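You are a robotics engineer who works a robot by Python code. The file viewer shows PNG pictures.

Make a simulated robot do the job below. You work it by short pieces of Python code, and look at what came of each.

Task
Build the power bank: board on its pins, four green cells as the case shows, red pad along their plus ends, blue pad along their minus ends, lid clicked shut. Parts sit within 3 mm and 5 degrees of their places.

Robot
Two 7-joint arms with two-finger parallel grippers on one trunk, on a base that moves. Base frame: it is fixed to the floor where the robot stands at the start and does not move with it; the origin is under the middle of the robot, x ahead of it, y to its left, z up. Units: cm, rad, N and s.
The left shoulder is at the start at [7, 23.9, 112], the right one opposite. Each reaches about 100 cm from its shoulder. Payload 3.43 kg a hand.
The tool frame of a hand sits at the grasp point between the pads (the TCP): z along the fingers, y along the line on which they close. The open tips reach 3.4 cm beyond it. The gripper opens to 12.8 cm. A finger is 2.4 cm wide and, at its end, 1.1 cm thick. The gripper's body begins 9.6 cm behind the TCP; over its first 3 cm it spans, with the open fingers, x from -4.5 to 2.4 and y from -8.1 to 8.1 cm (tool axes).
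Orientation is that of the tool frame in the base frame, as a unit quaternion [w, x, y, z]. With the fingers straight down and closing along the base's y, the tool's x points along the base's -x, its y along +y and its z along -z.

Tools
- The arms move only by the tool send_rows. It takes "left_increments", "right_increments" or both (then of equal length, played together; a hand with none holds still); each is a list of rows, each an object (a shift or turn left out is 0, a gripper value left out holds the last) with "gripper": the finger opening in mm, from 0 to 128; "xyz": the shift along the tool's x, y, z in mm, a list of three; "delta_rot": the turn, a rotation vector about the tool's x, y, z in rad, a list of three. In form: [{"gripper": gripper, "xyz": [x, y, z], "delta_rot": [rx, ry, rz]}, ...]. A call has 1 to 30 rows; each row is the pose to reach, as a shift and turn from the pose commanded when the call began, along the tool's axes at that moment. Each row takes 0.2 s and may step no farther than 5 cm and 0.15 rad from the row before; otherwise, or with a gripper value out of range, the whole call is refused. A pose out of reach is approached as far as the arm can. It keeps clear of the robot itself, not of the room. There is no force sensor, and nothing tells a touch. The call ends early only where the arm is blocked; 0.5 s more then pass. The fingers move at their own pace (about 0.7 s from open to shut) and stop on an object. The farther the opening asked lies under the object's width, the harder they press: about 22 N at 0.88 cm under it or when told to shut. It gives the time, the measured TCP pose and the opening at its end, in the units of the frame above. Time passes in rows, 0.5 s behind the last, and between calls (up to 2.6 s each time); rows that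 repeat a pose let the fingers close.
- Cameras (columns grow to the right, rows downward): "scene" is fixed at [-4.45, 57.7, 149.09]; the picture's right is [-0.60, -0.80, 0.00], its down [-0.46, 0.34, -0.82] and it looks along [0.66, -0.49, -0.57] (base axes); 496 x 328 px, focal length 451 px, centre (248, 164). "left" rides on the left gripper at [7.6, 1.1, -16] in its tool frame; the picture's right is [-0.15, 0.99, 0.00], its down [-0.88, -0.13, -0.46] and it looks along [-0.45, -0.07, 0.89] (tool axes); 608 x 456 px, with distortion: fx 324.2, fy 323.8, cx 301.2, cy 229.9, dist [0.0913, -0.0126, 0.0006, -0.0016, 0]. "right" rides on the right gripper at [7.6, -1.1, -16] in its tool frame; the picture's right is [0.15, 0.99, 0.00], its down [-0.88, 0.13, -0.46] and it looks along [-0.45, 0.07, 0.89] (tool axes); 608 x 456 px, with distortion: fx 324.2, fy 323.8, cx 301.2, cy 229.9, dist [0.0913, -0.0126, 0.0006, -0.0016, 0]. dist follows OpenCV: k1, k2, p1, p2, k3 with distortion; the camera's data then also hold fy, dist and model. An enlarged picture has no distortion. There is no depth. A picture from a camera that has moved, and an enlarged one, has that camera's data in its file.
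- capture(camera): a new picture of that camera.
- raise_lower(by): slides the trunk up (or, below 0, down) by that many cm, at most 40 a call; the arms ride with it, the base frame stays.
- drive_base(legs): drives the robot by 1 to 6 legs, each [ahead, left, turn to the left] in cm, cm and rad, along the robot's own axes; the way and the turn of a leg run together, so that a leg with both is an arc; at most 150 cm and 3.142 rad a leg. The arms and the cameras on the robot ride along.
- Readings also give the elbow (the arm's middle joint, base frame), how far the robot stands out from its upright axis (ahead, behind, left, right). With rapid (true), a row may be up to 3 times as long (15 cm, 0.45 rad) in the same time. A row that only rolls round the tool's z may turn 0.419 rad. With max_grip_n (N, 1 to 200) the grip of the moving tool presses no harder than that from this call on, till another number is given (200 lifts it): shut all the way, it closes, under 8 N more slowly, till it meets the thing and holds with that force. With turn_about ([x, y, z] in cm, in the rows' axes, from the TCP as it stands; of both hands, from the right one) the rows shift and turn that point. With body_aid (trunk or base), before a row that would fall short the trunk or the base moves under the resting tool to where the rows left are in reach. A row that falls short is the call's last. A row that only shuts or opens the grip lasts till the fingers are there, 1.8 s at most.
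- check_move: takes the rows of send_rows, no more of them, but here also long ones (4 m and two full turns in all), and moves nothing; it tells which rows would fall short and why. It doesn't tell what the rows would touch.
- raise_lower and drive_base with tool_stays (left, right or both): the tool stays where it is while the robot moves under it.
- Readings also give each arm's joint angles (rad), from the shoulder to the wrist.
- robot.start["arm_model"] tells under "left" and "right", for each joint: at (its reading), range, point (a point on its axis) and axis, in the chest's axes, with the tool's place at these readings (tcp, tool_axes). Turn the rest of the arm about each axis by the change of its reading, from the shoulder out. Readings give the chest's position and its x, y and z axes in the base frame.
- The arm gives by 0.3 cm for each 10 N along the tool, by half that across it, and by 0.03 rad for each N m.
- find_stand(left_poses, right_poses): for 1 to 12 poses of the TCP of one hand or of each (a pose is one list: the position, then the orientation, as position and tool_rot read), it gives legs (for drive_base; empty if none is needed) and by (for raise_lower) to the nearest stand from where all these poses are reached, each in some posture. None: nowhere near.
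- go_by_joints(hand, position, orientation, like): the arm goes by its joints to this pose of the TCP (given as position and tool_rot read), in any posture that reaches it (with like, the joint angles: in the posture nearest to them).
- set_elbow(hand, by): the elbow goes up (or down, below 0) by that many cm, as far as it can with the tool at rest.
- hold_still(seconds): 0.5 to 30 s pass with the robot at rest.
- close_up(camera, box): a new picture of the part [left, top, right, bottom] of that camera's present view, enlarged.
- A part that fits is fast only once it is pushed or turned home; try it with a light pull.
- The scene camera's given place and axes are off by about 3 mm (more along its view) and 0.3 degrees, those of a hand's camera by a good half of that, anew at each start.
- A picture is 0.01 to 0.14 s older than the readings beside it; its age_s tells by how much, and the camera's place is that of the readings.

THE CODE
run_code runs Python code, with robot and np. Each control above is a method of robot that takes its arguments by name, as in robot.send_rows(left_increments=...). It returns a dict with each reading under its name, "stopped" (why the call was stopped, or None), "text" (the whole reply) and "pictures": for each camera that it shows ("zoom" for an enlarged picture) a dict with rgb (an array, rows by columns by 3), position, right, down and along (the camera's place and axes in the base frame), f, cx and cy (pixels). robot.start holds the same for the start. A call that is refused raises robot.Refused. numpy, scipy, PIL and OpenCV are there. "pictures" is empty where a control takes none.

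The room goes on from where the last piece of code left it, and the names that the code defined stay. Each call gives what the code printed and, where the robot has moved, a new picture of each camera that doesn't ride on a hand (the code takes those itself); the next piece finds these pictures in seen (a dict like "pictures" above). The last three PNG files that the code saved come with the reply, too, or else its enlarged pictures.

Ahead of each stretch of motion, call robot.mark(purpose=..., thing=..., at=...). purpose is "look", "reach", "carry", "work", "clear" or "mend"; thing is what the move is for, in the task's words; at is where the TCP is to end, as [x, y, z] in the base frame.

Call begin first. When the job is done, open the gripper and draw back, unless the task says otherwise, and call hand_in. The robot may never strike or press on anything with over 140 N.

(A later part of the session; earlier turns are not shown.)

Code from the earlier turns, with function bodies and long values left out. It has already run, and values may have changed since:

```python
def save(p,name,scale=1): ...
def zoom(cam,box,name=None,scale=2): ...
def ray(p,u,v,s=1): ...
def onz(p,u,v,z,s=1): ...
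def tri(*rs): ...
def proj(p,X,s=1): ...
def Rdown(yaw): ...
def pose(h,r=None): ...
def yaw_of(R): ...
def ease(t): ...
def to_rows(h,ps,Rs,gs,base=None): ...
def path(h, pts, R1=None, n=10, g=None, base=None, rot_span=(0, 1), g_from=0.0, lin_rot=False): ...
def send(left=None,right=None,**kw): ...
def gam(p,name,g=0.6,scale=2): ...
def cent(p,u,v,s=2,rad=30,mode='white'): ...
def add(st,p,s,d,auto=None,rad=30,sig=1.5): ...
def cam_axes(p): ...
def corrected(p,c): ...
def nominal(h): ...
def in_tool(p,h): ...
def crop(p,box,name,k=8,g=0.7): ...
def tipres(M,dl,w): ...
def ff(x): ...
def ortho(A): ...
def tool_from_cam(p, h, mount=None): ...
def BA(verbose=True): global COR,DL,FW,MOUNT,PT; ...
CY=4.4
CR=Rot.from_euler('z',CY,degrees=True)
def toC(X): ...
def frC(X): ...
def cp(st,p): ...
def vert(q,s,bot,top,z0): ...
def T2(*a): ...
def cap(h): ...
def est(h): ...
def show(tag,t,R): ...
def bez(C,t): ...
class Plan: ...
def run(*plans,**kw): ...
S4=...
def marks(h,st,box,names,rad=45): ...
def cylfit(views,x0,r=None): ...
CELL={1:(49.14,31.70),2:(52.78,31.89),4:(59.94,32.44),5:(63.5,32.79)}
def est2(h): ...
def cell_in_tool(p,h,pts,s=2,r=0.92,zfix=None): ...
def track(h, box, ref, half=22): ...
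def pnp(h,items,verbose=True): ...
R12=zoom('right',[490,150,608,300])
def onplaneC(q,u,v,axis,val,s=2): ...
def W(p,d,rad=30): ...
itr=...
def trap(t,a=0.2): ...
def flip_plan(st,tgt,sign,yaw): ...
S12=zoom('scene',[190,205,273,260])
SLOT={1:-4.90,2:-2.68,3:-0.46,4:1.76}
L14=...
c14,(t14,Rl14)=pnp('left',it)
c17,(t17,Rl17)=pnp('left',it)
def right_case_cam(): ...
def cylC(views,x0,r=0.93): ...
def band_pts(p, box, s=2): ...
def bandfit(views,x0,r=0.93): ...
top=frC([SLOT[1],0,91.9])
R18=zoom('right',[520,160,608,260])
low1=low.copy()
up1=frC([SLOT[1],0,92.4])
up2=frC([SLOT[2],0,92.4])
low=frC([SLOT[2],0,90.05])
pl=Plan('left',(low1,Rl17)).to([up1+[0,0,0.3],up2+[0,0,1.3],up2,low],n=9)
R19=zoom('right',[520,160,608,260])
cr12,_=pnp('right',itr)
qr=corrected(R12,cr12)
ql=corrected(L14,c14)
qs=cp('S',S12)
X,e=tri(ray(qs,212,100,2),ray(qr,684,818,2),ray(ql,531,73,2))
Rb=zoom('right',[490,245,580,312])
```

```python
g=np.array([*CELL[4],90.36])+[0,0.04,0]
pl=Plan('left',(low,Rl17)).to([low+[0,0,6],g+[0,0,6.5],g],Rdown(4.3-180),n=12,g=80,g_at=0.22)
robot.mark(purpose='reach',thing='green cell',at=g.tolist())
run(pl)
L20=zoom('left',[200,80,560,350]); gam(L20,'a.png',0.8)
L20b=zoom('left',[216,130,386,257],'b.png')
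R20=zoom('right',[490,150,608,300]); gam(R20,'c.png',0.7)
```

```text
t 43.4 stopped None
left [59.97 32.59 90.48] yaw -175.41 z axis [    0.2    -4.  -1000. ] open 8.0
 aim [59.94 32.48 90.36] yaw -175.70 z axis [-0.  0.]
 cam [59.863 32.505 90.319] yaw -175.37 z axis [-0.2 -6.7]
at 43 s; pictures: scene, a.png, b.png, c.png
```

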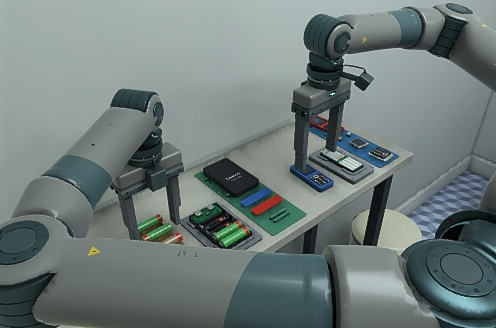

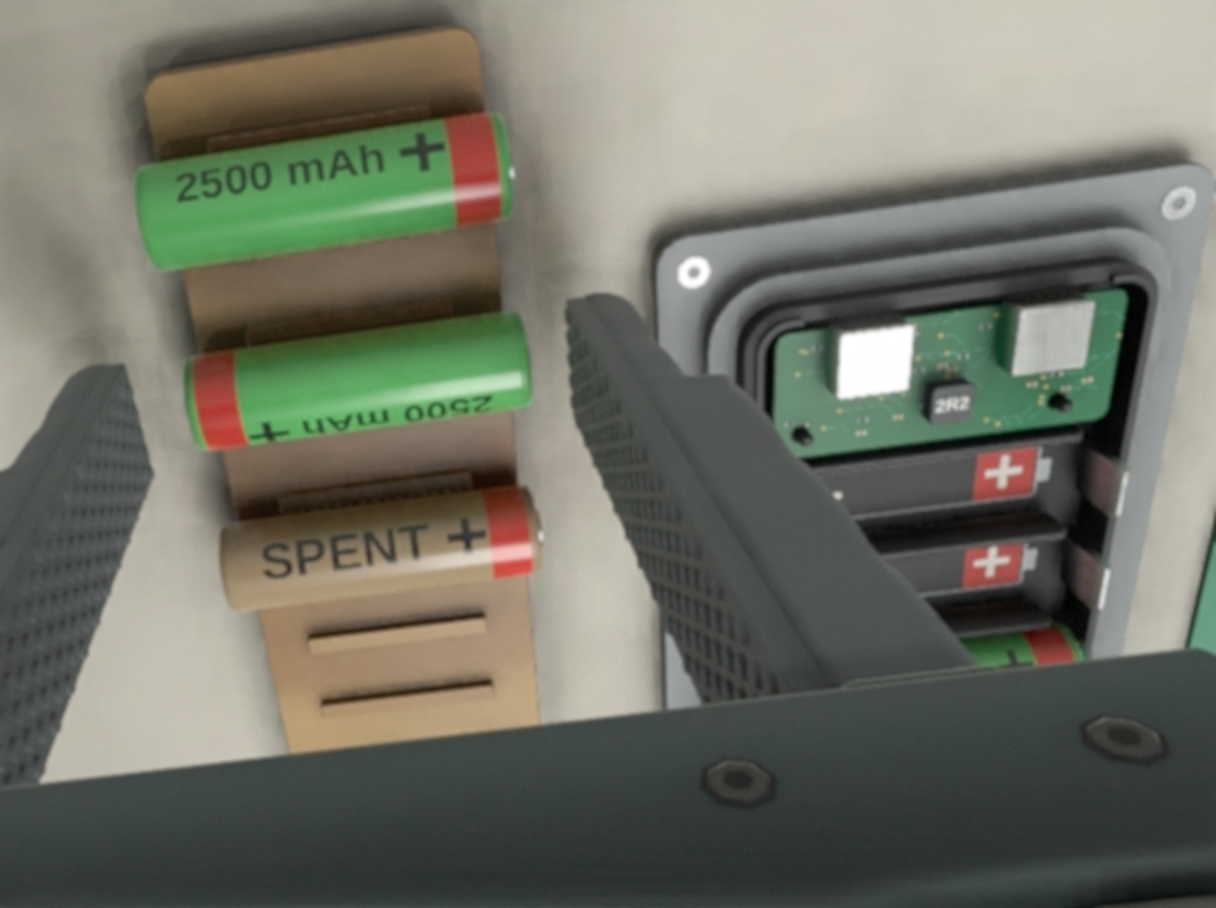

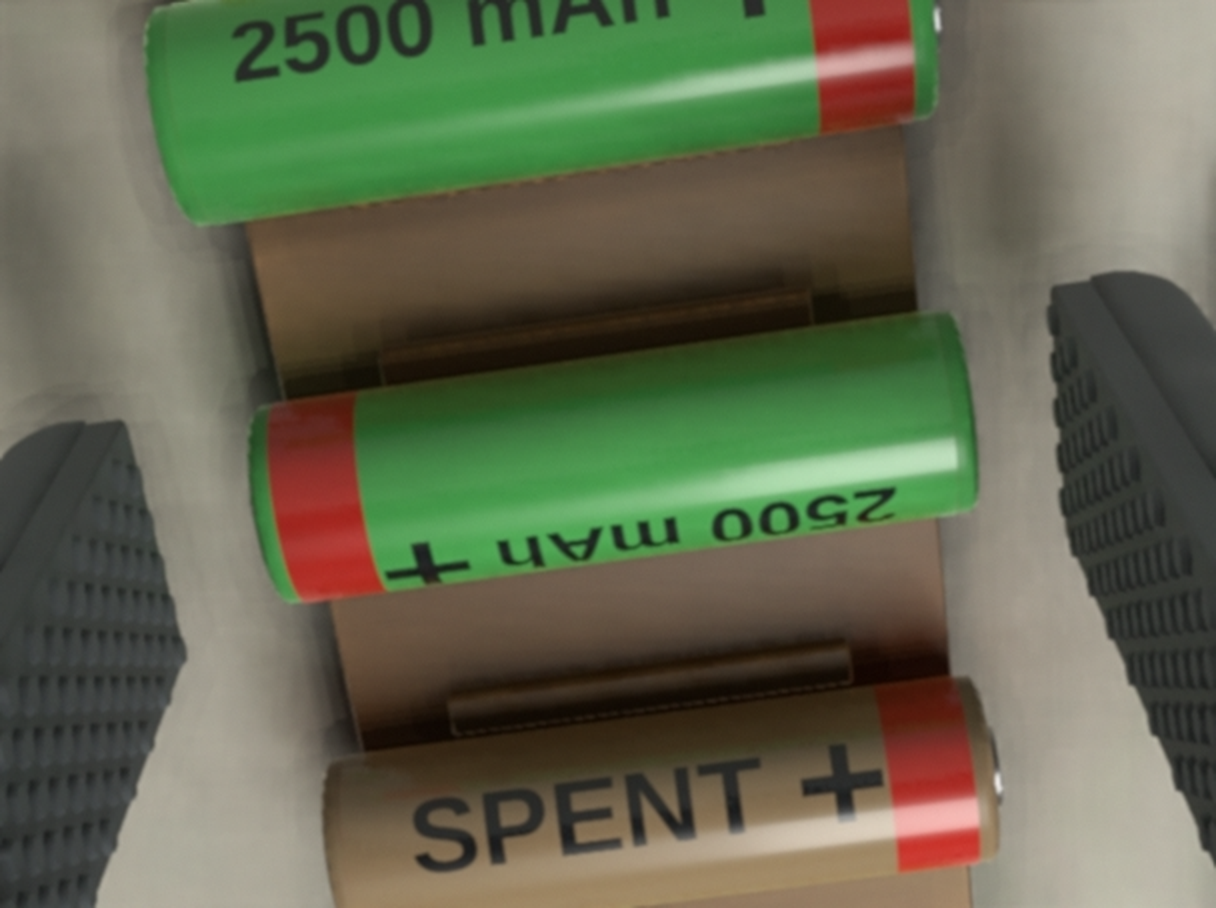

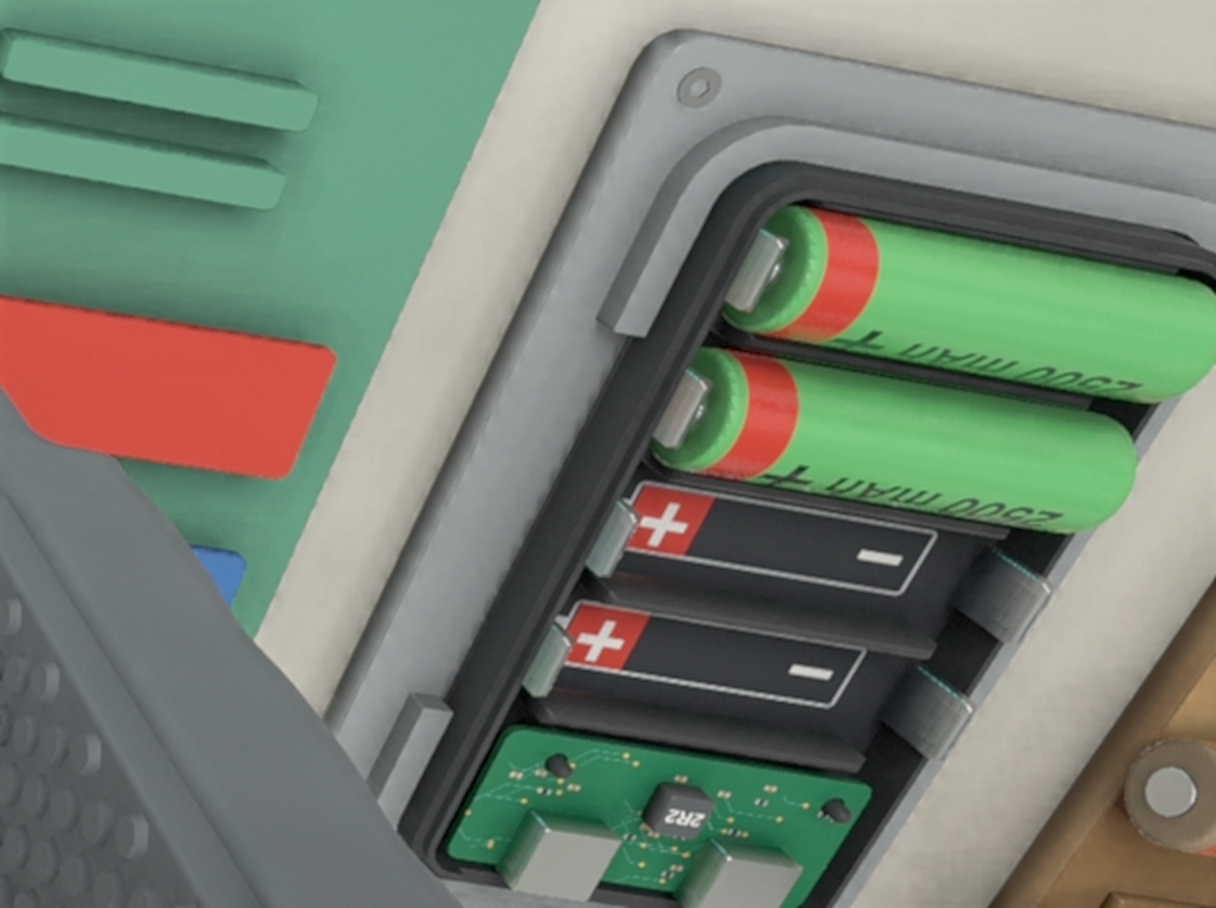

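```python
it=W(L20,dict(p4=(1004,471),p3=(992,564)),26)+[(L20,2,PT['sFL'],694,272),(L20,2,PT['sFR'],1178,203)]
c20,(t20,Rl20)=pnp('left',it); show('tool',t20,Rl20)
q=corrected(L20,c20)
print('c5',onz(q,515,173,86.46,2),onz(q,140,220,87.2,2),onz(q,508,160,87.2,2))
pl=Plan('left',(t20,Rl20)).grip(54,1)
robot.mark(purpose='reach',thing='green cell',at=t20.tolist())
r=run(pl)
L21b=zoom('left',[216,130,386,257],'a.png')
if 6.1<r['left_opening']<6.6:
    tgt=frC([SLOT[3],0.05,92.15])
    pl=flip_plan((t20,Rl20),tgt,1,CY)
    robot.mark(purpose='carry',thing='green cell',at=tgt.tolist())
    run(pl)
    L22=zoom('left',[146,20,456,290]); gam(L22,'b.png',0.7)
    R22=zoom('right',[490,150,608,300]); gam(R22,'c.png',0.7)
```

```text
pnp d [-0.112 -0.089 -0.172] [-0.001 -0.079  0.11 ] res [-0.6  1.3 -0.5  1.1  1.5 -0.9 -0.1 -1.3]
tool [60.029 32.631 90.431] yaw -175.50 z axis [-0.2 -6.4]
c5 [63.704 29.469 86.46 ] [63.51  36.043 87.2  ] [64.073 29.685 87.2  ]
t 43.9 stopped None
left [59.83 32.56 90.5 ] yaw -175.99 z axis [    0.2    -6.  -1000. ] open 6.39
 aim [60.029 32.631 90.431] yaw -175.50 z axis [-0.2 -6.4]
 cam [59.875 32.675 90.42 ] yaw -176.00 z axis [-1.7 -6.4]
t 50.0 stopped None
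left [54.09 20.76 92.25] yaw 4.24 z axis [    0.1    -2.  -1000. ] open 6.39
 aim [54.249 20.819 92.15 ] yaw 4.40 z axis [ 0. -0.]
 cam [54.029 20.854 92.157] yaw 4.25 z axis [-0.7 -5.2]
at 50 s; pictures: scene, a.png, b.png, c.png
```

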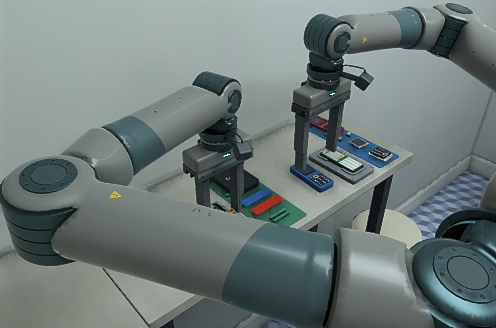

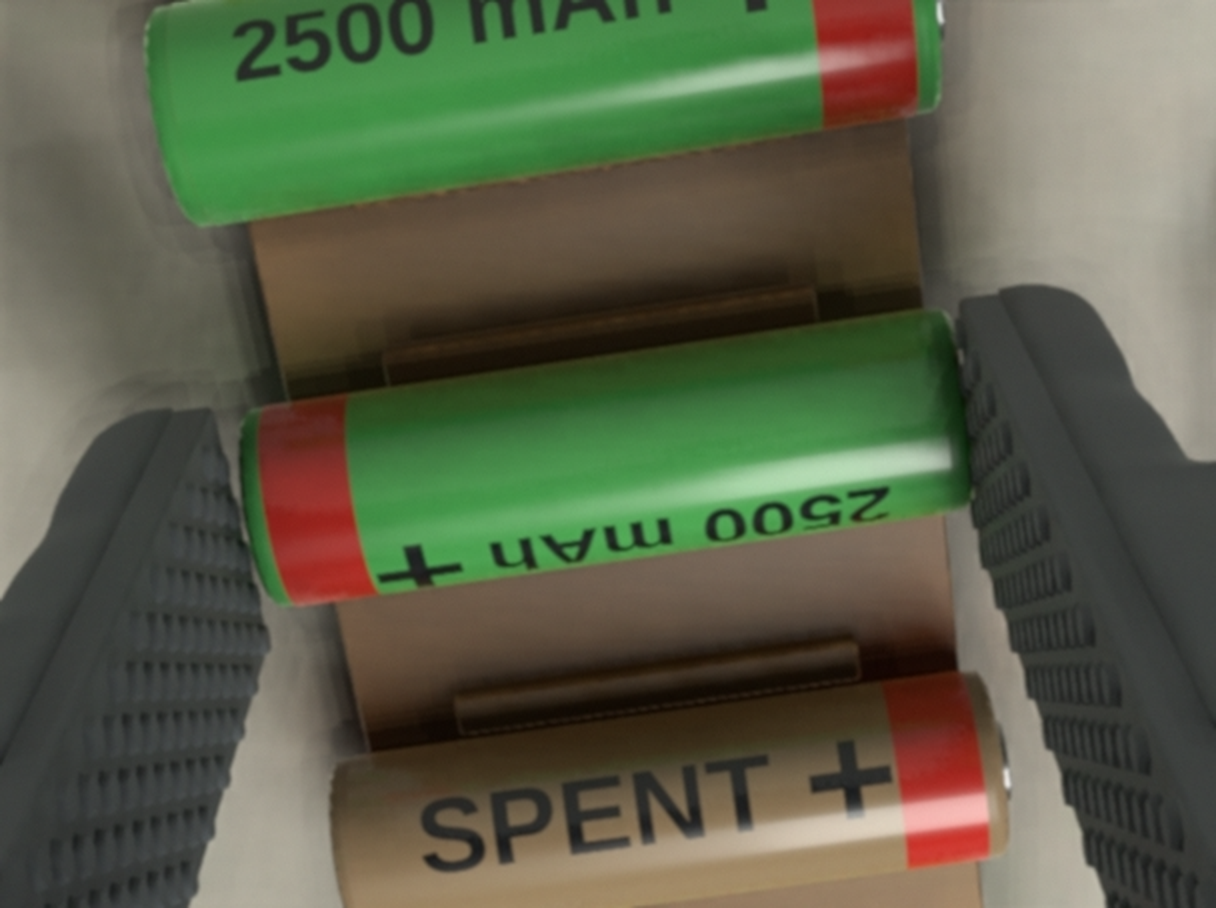

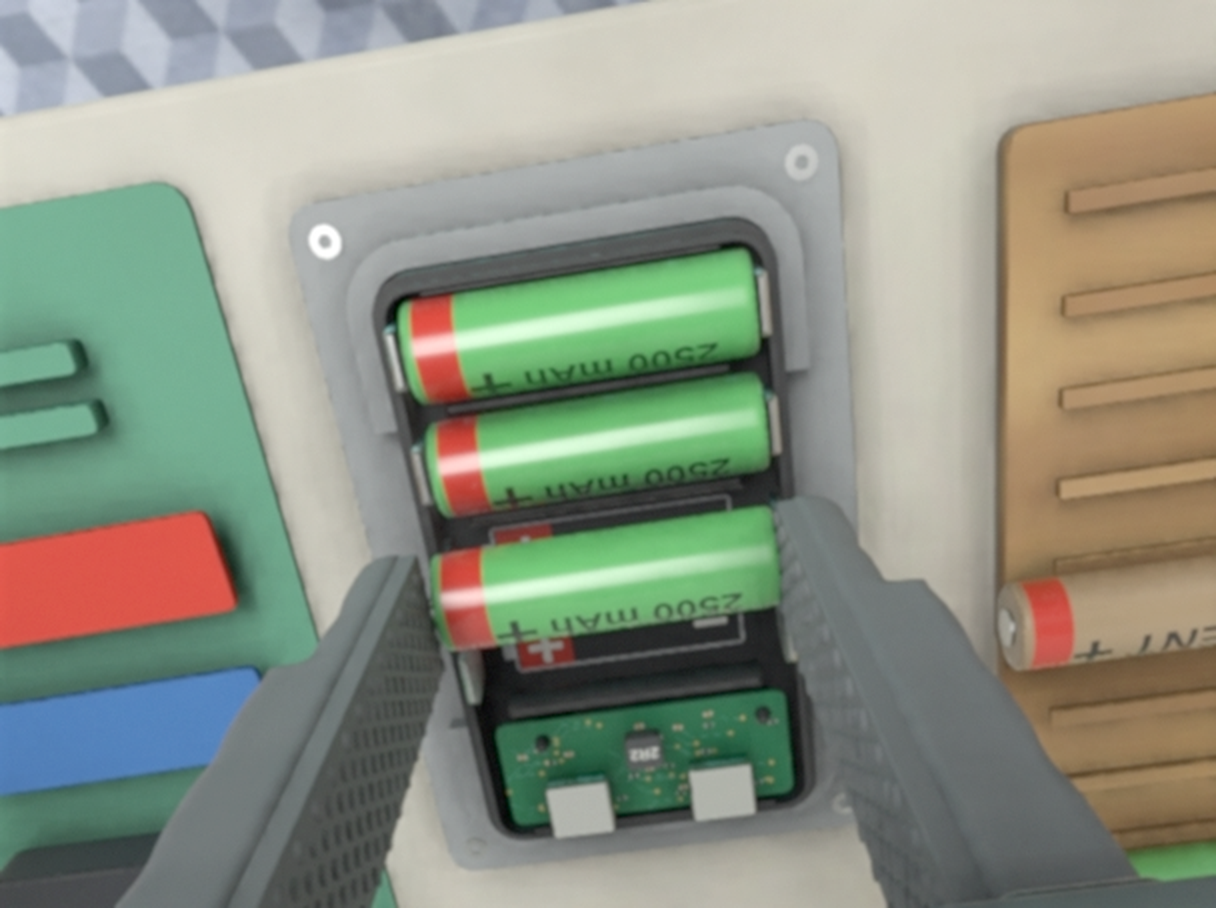

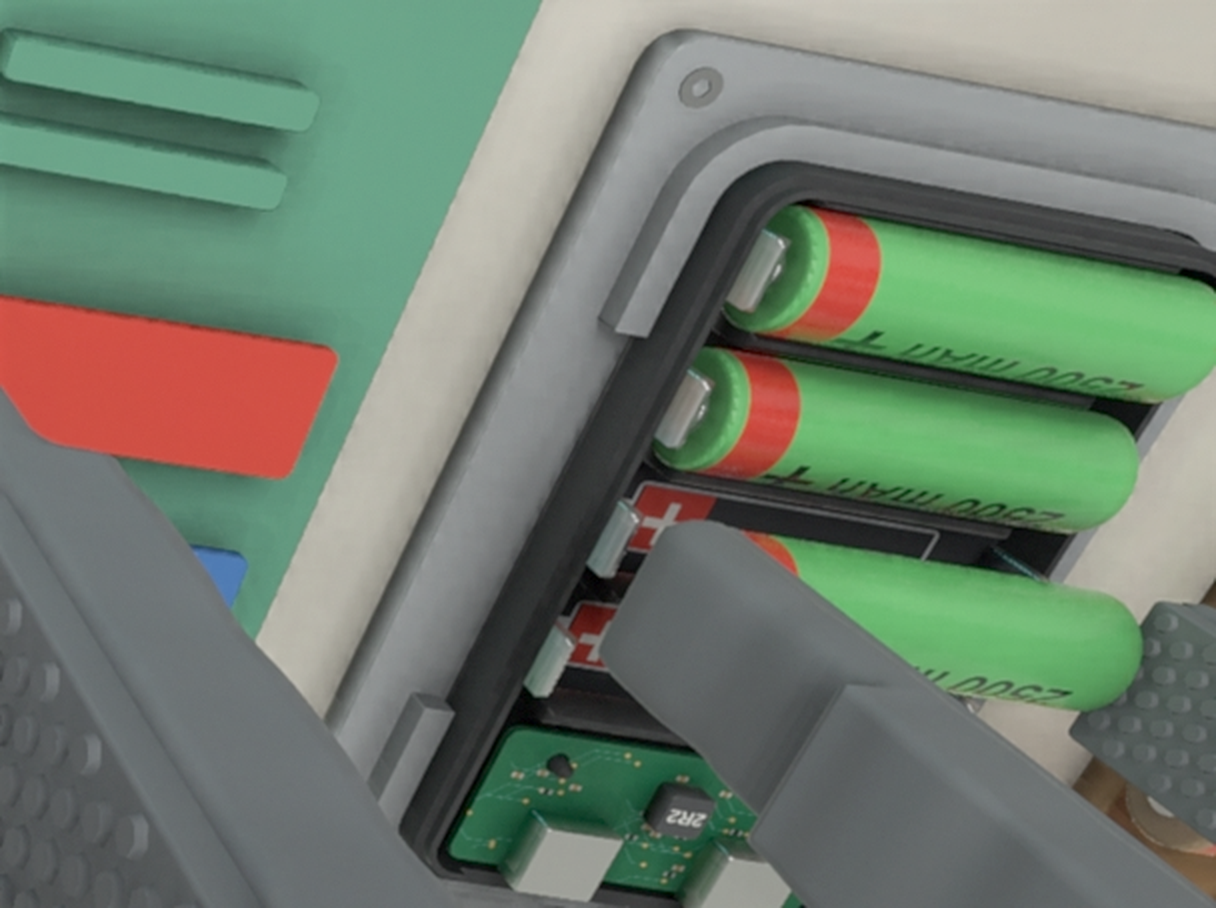

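```python
PT['r2c']=frC([4.121,0.043,86.817])
it=[(L22,2,PT['sNR'],324,241),(L22,2,PT['sNL'],801,162),(L22,2,PT['sFR'],476,848),(L22,2,PT['p4'],546,648),(L22,2,PT['tipL'],763,715),(L22,2,PT['tipR'],543,743),(L22,2,PT['r2c'],645,754)]
REF22=[(L22,k,a[3],a[4]) for k,a in zip(['sNR','sNL','sFR','p4','tipL','tipR','r2c'],it)]
c22,(t22,Rl22)=pnp('left',it); show('tool',t22,Rl22)
x3,e=cell_in_tool(L21b,'left',[(345,394),(900,312),(377,596),(940,516)],r=0.935,zfix=3.95); print(x3,e)
print('cell',toC(t22+Rl22.apply([x3[0],0,x3[1]])))
```

```text
pnp d [-0.166  0.09   0.04 ] [-0.085 -0.057  0.123] res [ 2.3  0.5  0.  -0.6 -0.3  0.9  0.2 -2.2 -0.1  0.7 -1.3  1.9 -0.4 -1.8]
tool [54.137 20.663 92.175] yaw 4.12 z axis [ 0.8 -5.2]
[-0.042  3.948  0.006] [ 0.2  0.1  0.2  0.1 -0.1]
cell [-0.54  -0.118 88.227]
at 50 s; pictures: none, as the robot has not moved
```

```python
d=CR.apply([0.10,0.15,-1.5])
pl=Plan('left',(t22,Rl22)).to([t22+d*[1,1,0.0],t22+d*[1,1,0.2],t22+d],n=6)
robot.mark(purpose='carry',thing='green cell',at=(t22+d).tolist())
run(pl)
L23,it23=track('left',[146,20,456,290],REF22,36)
c23,(t23,Rl23)=pnp('left',it23); show('tool',t23,Rl23); cc=toC(t23+Rl23.apply([x3[0],0,x3[1]])); print(len(it23),'cell',cc)
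if cc[2]<87.1 and abs(cc[0]-SLOT[3])<0.15:
    cmd=t22+d; low=cmd+CR.apply([0,0,-1.15])
    pl=Plan('left',(cmd,Rl22)).to(low,n=4)
    robot.mark(purpose='work',thing='green cell',at=[low[0],low[1],90.45])
    run(pl)
    L24,it24=track('left',[146,20,456,290],REF22,36)
    c24,(t24,Rl24)=pnp('left',it24); show('tool',t24,Rl24); print(len(it24),'cell',toC(t24+Rl24.apply([x3[0],0,x3[1]])))
L24b=zoom('left',[216,130,386,257],'a.png')
R24=zoom('right',[490,150,608,300]); gam(R24,'c.png',0.7)
```

```text
t 51.4 stopped None
left [54.22 20.9  90.95] yaw 4.24 z axis [    0.1    -4.  -1000. ] open 6.39
 aim [54.225 20.82  90.675] yaw 4.12 z axis [ 0.8 -5.2]
 cam [54.196 20.989 90.851] yaw 4.28 z axis [ 3.5 -6.9]
pnp d [-0.143  0.098 -0.085] [-0.055 -0.038  0.182] res [ 3.   0.2  0.  -1.3 -0.6  1.5 -1.4  1.8 -0.  -2.1]
tool [54.249 20.833 90.98 ] yaw 4.10 z axis [ 4.5 -6.1]
5 cell [-0.401  0.038 87.032]
t 52.5 stopped None
left [54.31 20.89 90.65] yaw 4.13 z axis [    4.1    -1.9 -1000. ] open 6.39
 aim [54.225 20.82  89.525] yaw 4.12 z axis [ 0.8 -5.2]
 cam [54.14  20.938 90.399] yaw 4.21 z axis [ 6.3 -1.5]
pnp d [-0.113  0.105 -0.005] [-0.062 -0.026  0.115] res [ 2.8  0.2 -0.1 -1.3 -1.2  1.4 -1.1  2.2  0.4 -2.3]
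tool [54.239 20.81  90.46 ] yaw 4.10 z axis [ 7.4 -1. ]
5 cell [-0.399  0.035 86.513]
at 52 s; pictures: scene, a.png, c.png
```

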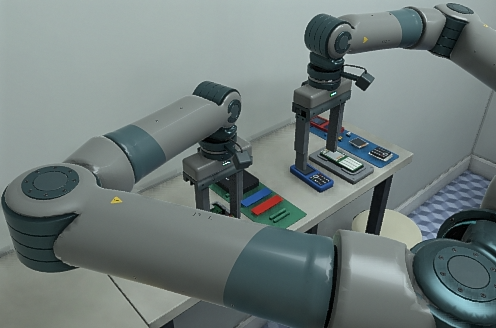

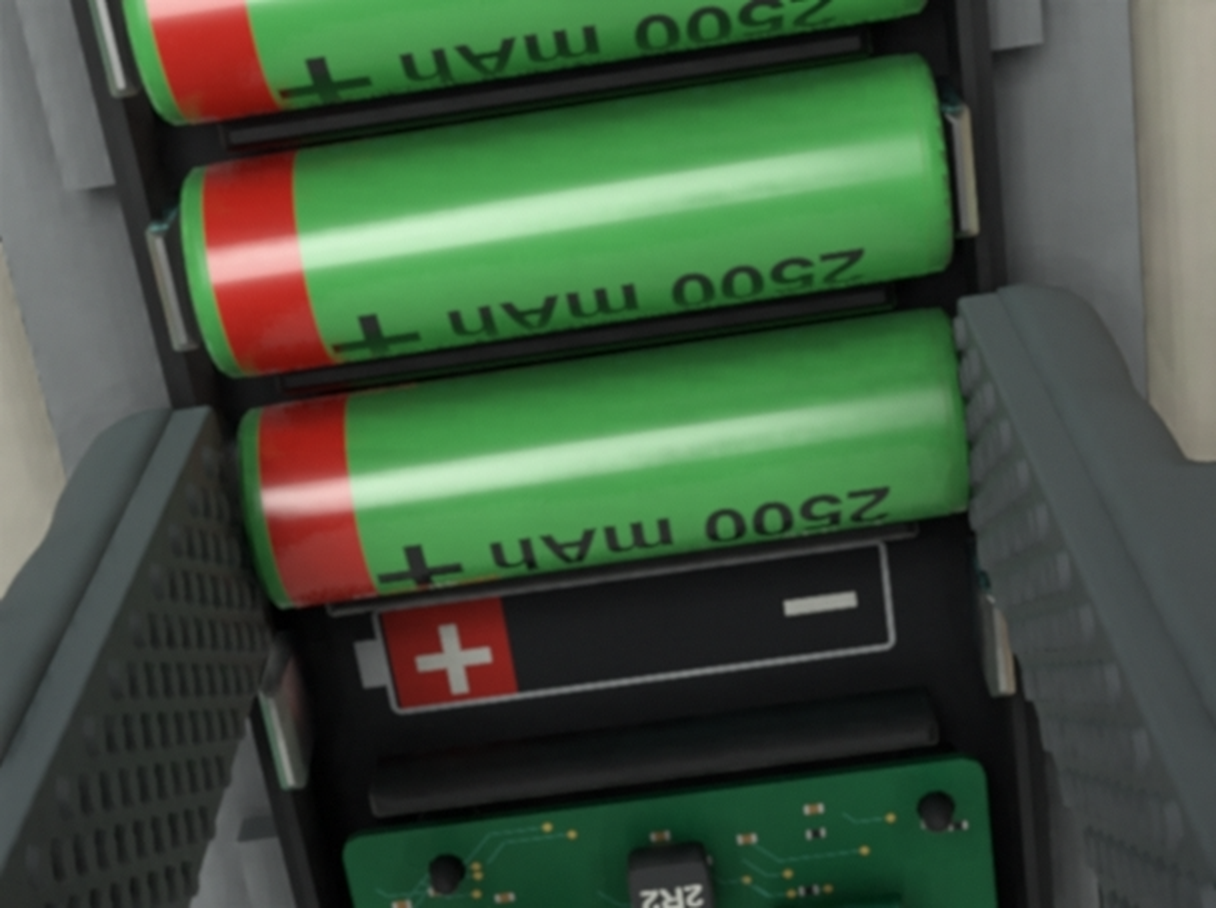

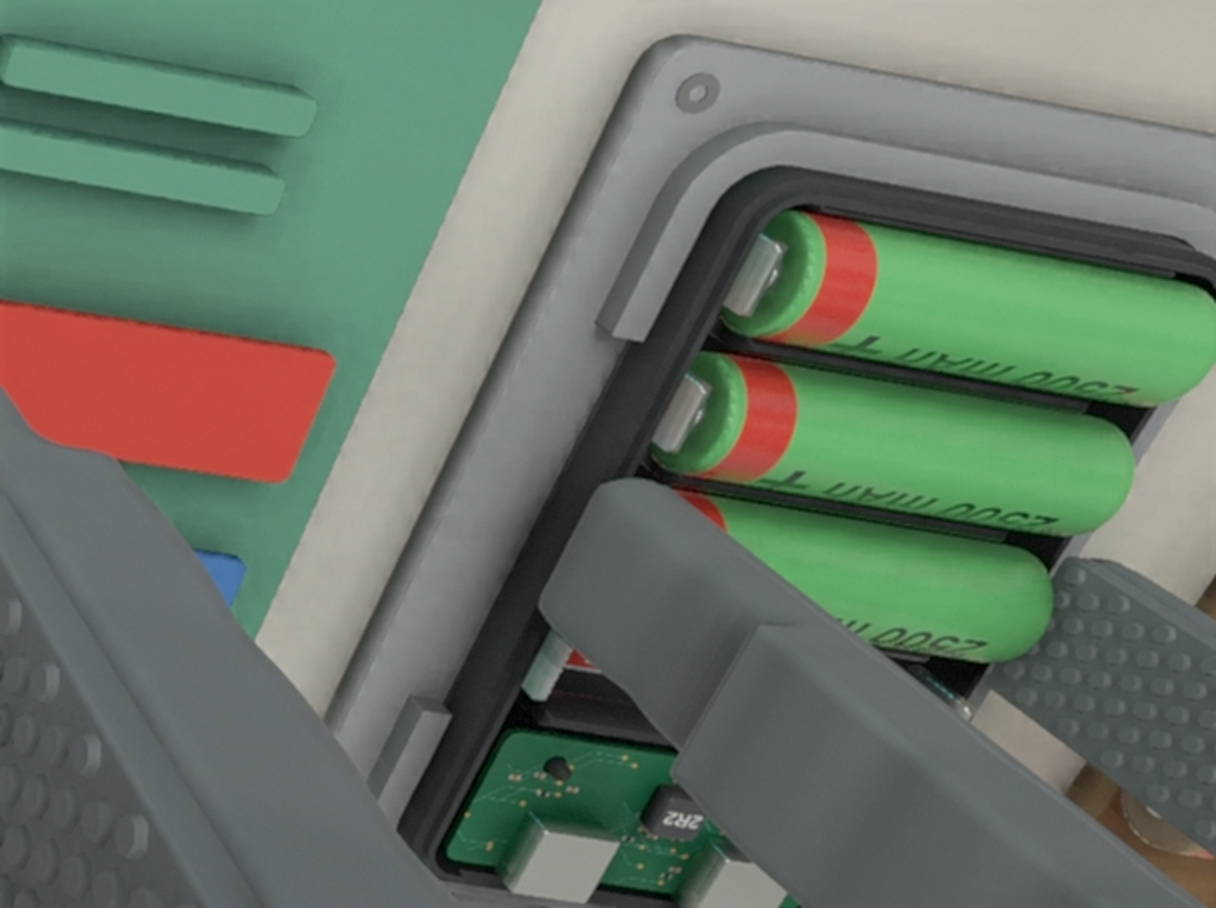

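```python
g=np.array([63.52,32.72,90.42])
p1=np.array([low[0],low[1],90.45])
pl=Plan('left',(low,Rl22)).to(p1,n=1).grip(80,1).to([p1+[0,0,5],g+[0,0,6],g],Rdown(4.4),n=12)
robot.mark(purpose='reach',thing='green cell',at=g.tolist())
run(pl)
L25=zoom('left',[20,0,400,285]); gam(L25,'a.png',0.8)
L25b=zoom('left',[216,130,386,257],'b.png')
R25=zoom('right',[490,150,608,300]); gam(R25,'c.png',0.7)
```

```text
t 55.9 stopped None
left [63.58 32.71 90.46] yaw 4.13 z axis [    0.2    -6.  -1000. ] open 7.97
 aim [63.52 32.72 90.42] yaw 4.40 z axis [-0.  0.]
 cam [63.451 32.901 90.483] yaw 4.25 z axis [-0.  -4.7]
at 56 s; pictures: scene, a.png, b.png, c.png
```

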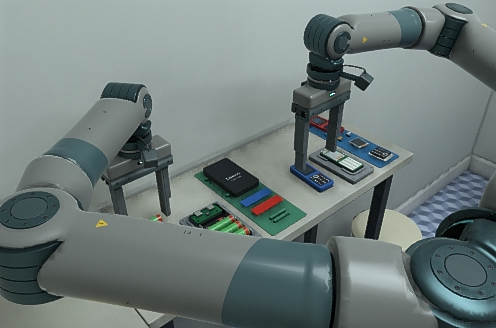

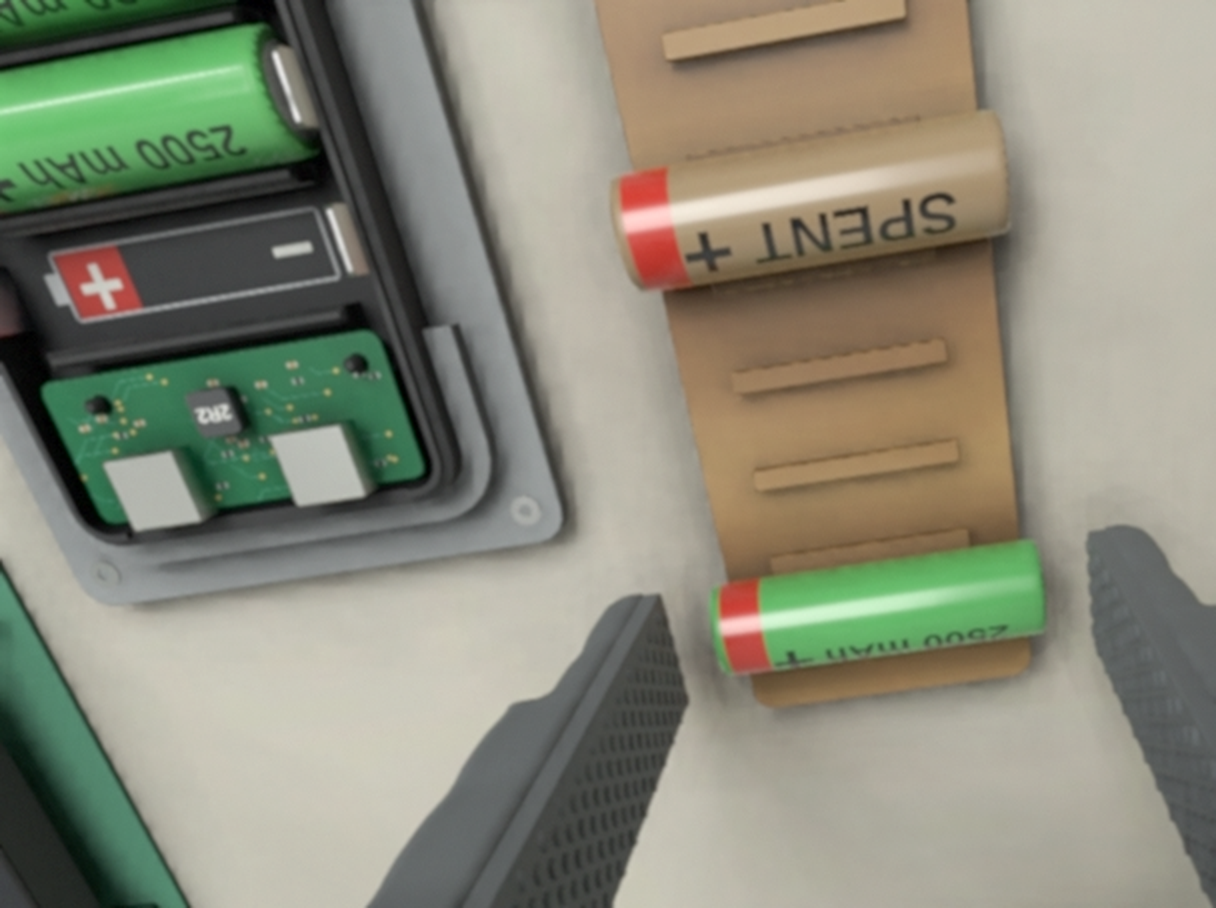

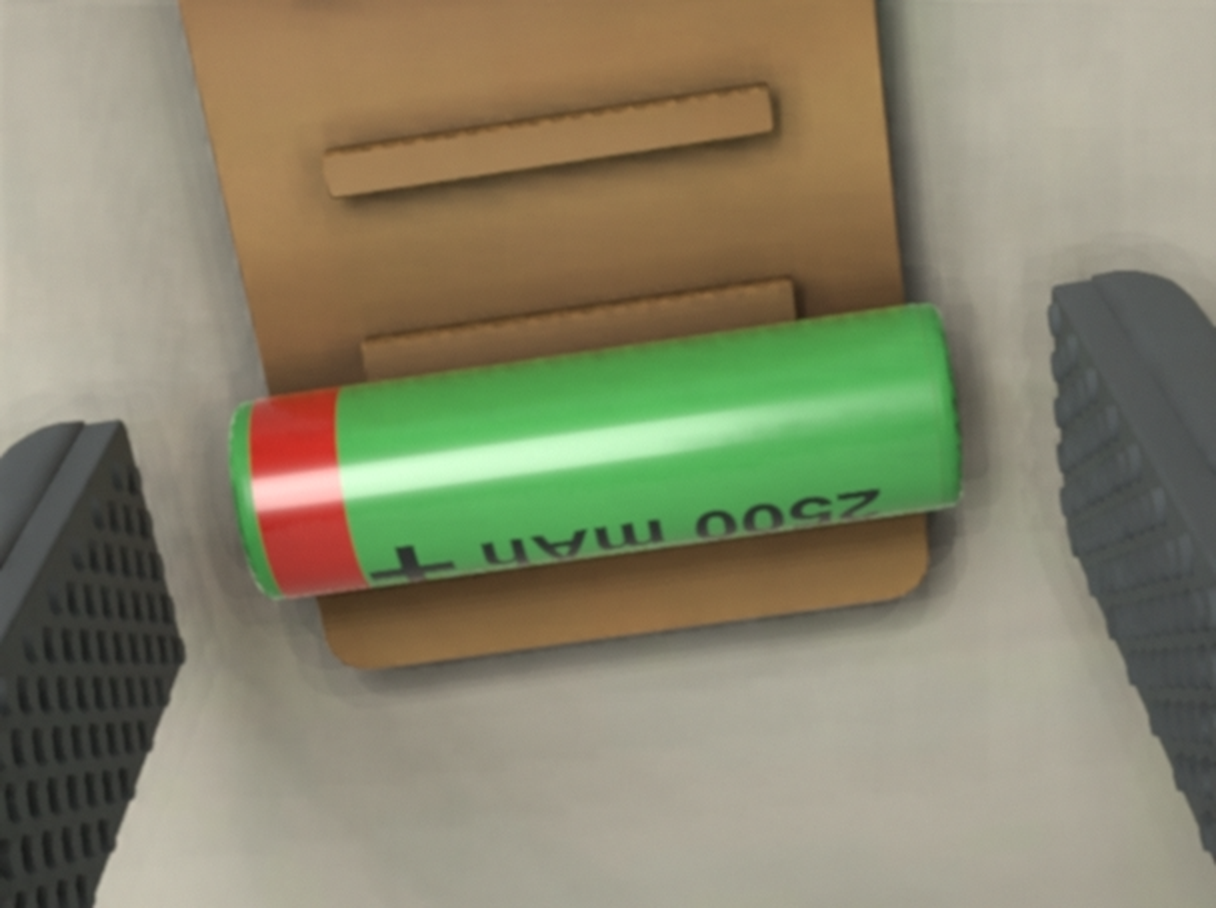

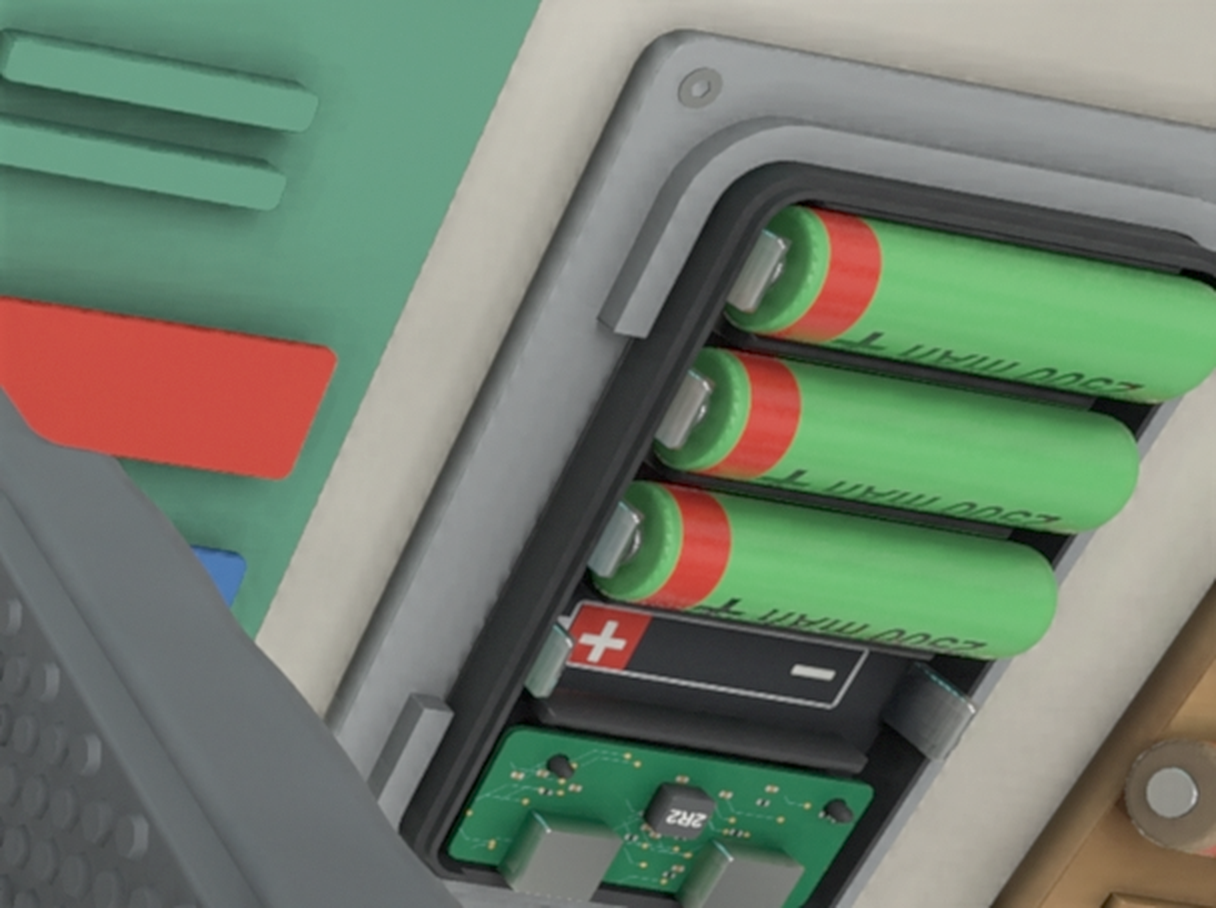

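```python
itr2=W(R25,dict(p4=(601,639),m4=(813,672)),36)+[(R25,2,PT['sNR'],700,88),(R25,2,PT['r2c'],684,818),(R25,2,PT['tipR'],562,768),(R25,2,PT['tipL'],840,812)]
cr25,_=pnp('right',itr2); qr=corrected(R25,cr25)
itl=W(L24b,dict(p4=(453,659),m4=(820,603)),50)+it24
cl,_=pnp('left',itl); ql=corrected(L24b,cl); ql2=corrected(L24,cl)
def side(pts,f): return pts[[f(u,v) for u,v,_ in pts]]
P1=band_pts(R25,(740,215,900,335)); P2=band_pts(R25,(700,362,820,470)); P3=band_pts(R25,(630,495,750,600))
print(bandfit([(qr,P1,1),(ql,band_pts(L24b,(130,10,290,105)),1)],-4.9))
print(bandfit([(qr,P2,1),(ql,band_pts(L24b,(180,175,350,355)),1)],-2.7))
print(bandfit([(qr,P3,1),(ql,band_pts(L24b,(235,415,390,590)),1)],-0.45))
R25c=zoom('right',[500,175,588,260]); gam(R25c,'a.png',0.6)
L25c=zoom('left',[20,0,150,98]); gam(L25c,'b.png',0.6)
```

```text
pnp d [-0.105 -0.023 -0.015] [-0.054 -0.002 -0.121] res [-1.7 -0.9 -1.4 -1.  -0.1  0.2  0.3 -1.   0.8  1.4  2.   2.1]
pnp d [-0.108  0.08   0.045] [-0.038 -0.053  0.106] res [-0.6 -0.  -0.2 -1.9  2.4  1.   0.7 -0.7 -0.5  3.2 -1.1  4.1  0.7 -0.4]
(array([-4.921, 86.47 , -2.921, -2.114]), np.float64(0.43804438989174105), 202)
(array([-2.671, 86.482, -2.93 , -2.123]), np.float64(0.4851590142020508), 281)
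(array([-0.452, 86.59 , -2.935, -2.125]), np.float64(0.3464741410605488), 279)
at 56 s; pictures: a.png, b.png
```

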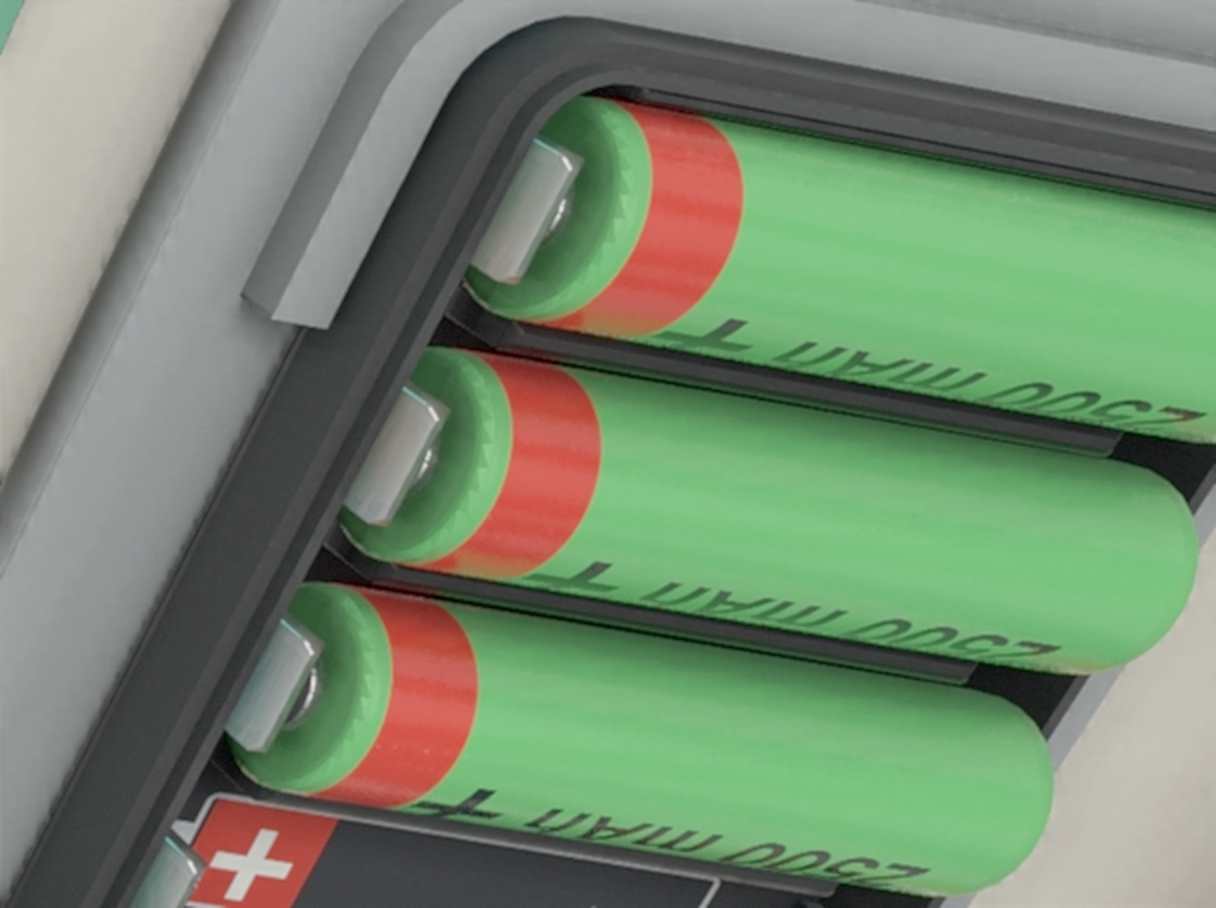

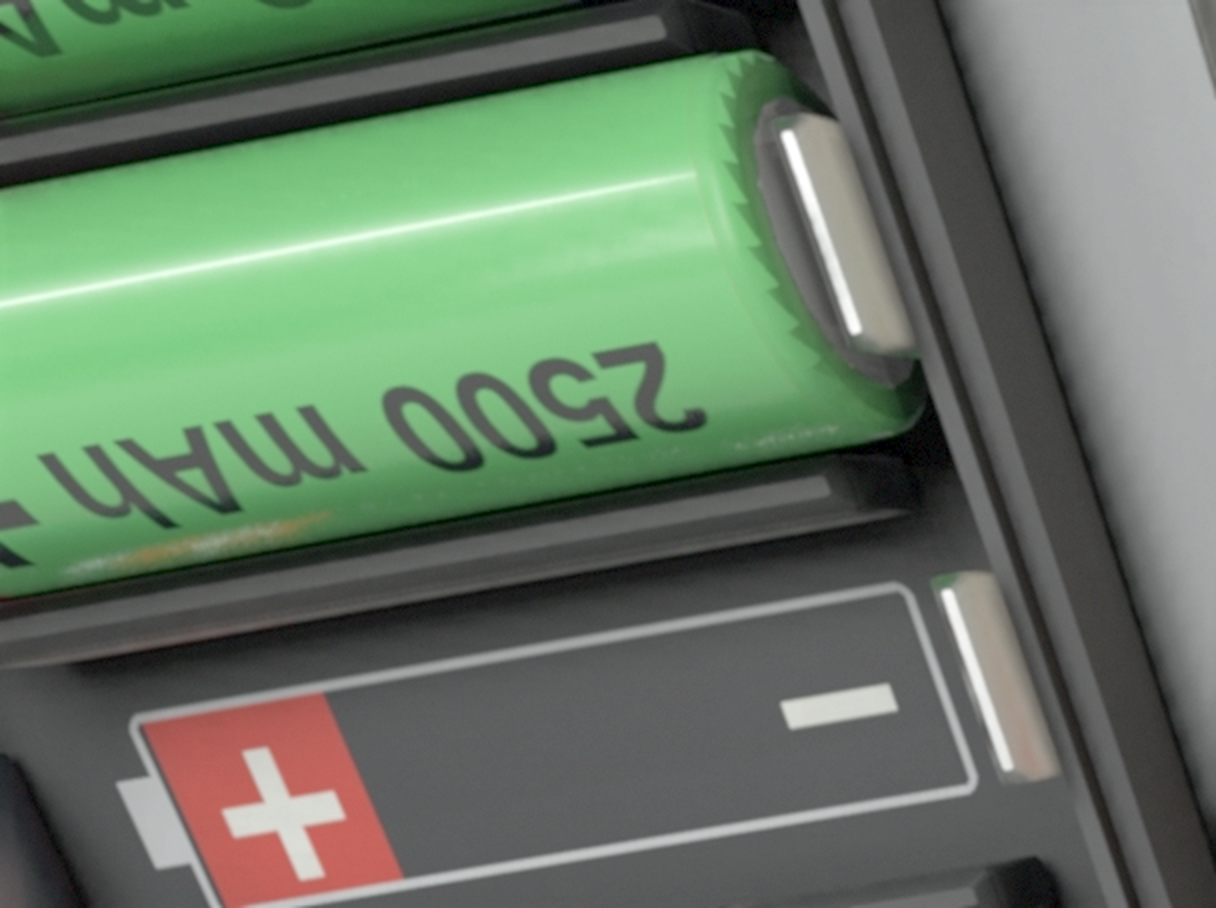

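```python
it=W(L25,dict(p4=(102,285),m4=(292,250)),32)+[(L25,2,PT['sFL'],525,510),(L25,2,PT['sFR'],106,574),(L25,2,PT['r2c'],213,414)]
c25,(t25,Rl25)=pnp('left',it); show('tool',t25,Rl25)
pl=Plan('left',(t25,Rl25)).grip(54,1)
robot.mark(purpose='reach',thing='green cell',at=t25.tolist())
r=run(pl)
L26b=zoom('left',[216,130,386,257],'a.png')
if 6.1<r['left_opening']<6.6:
    tgt=frC([SLOT[4],0.12,92.2])
    pl=Plan('left',(t25,Rl25)).to([t25+[0,0,5.5],tgt+[0,0,4.5],tgt],Rdown(CY),n=12)
    robot.mark(purpose='carry',thing='green cell',at=tgt.tolist())
    run(pl)
    L27=zoom('left',[130,0,470,270]); gam(L27,'b.png',0.7)
```

```text
pnp d [0.034 0.099 0.014] [-0.041  0.02  -0.002] res [ 0.1 -0.2 -0.8 -0.3 -0.6  1.5  0.2  0.7  1.3 -1.3]
tool [63.56  32.933 90.521] yaw 4.26 z axis [ 0.7 -4.5]
t 56.4 stopped None
left [63.56 32.67 90.48] yaw 4.13 z axis [   -1.9    -4.1 -1000. ] open 6.41
 aim [63.56  32.933 90.521] yaw 4.26 z axis [ 0.7 -4.5]
 cam [63.431 32.861 90.497] yaw 4.25 z axis [-0.6 -4. ]
t 59.3 stopped None
left [56.5  20.95 92.2 ] yaw 4.70 z axis [   -6.1     1.8 -1000. ] open 6.41
 aim [56.457 21.059 92.2  ] yaw 4.40 z axis [-0.  0.]
 cam [56.421 21.045 92.169] yaw 4.62 z axis [-3.9  2.5]
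at 59 s; pictures: scene, a.png, b.png
```

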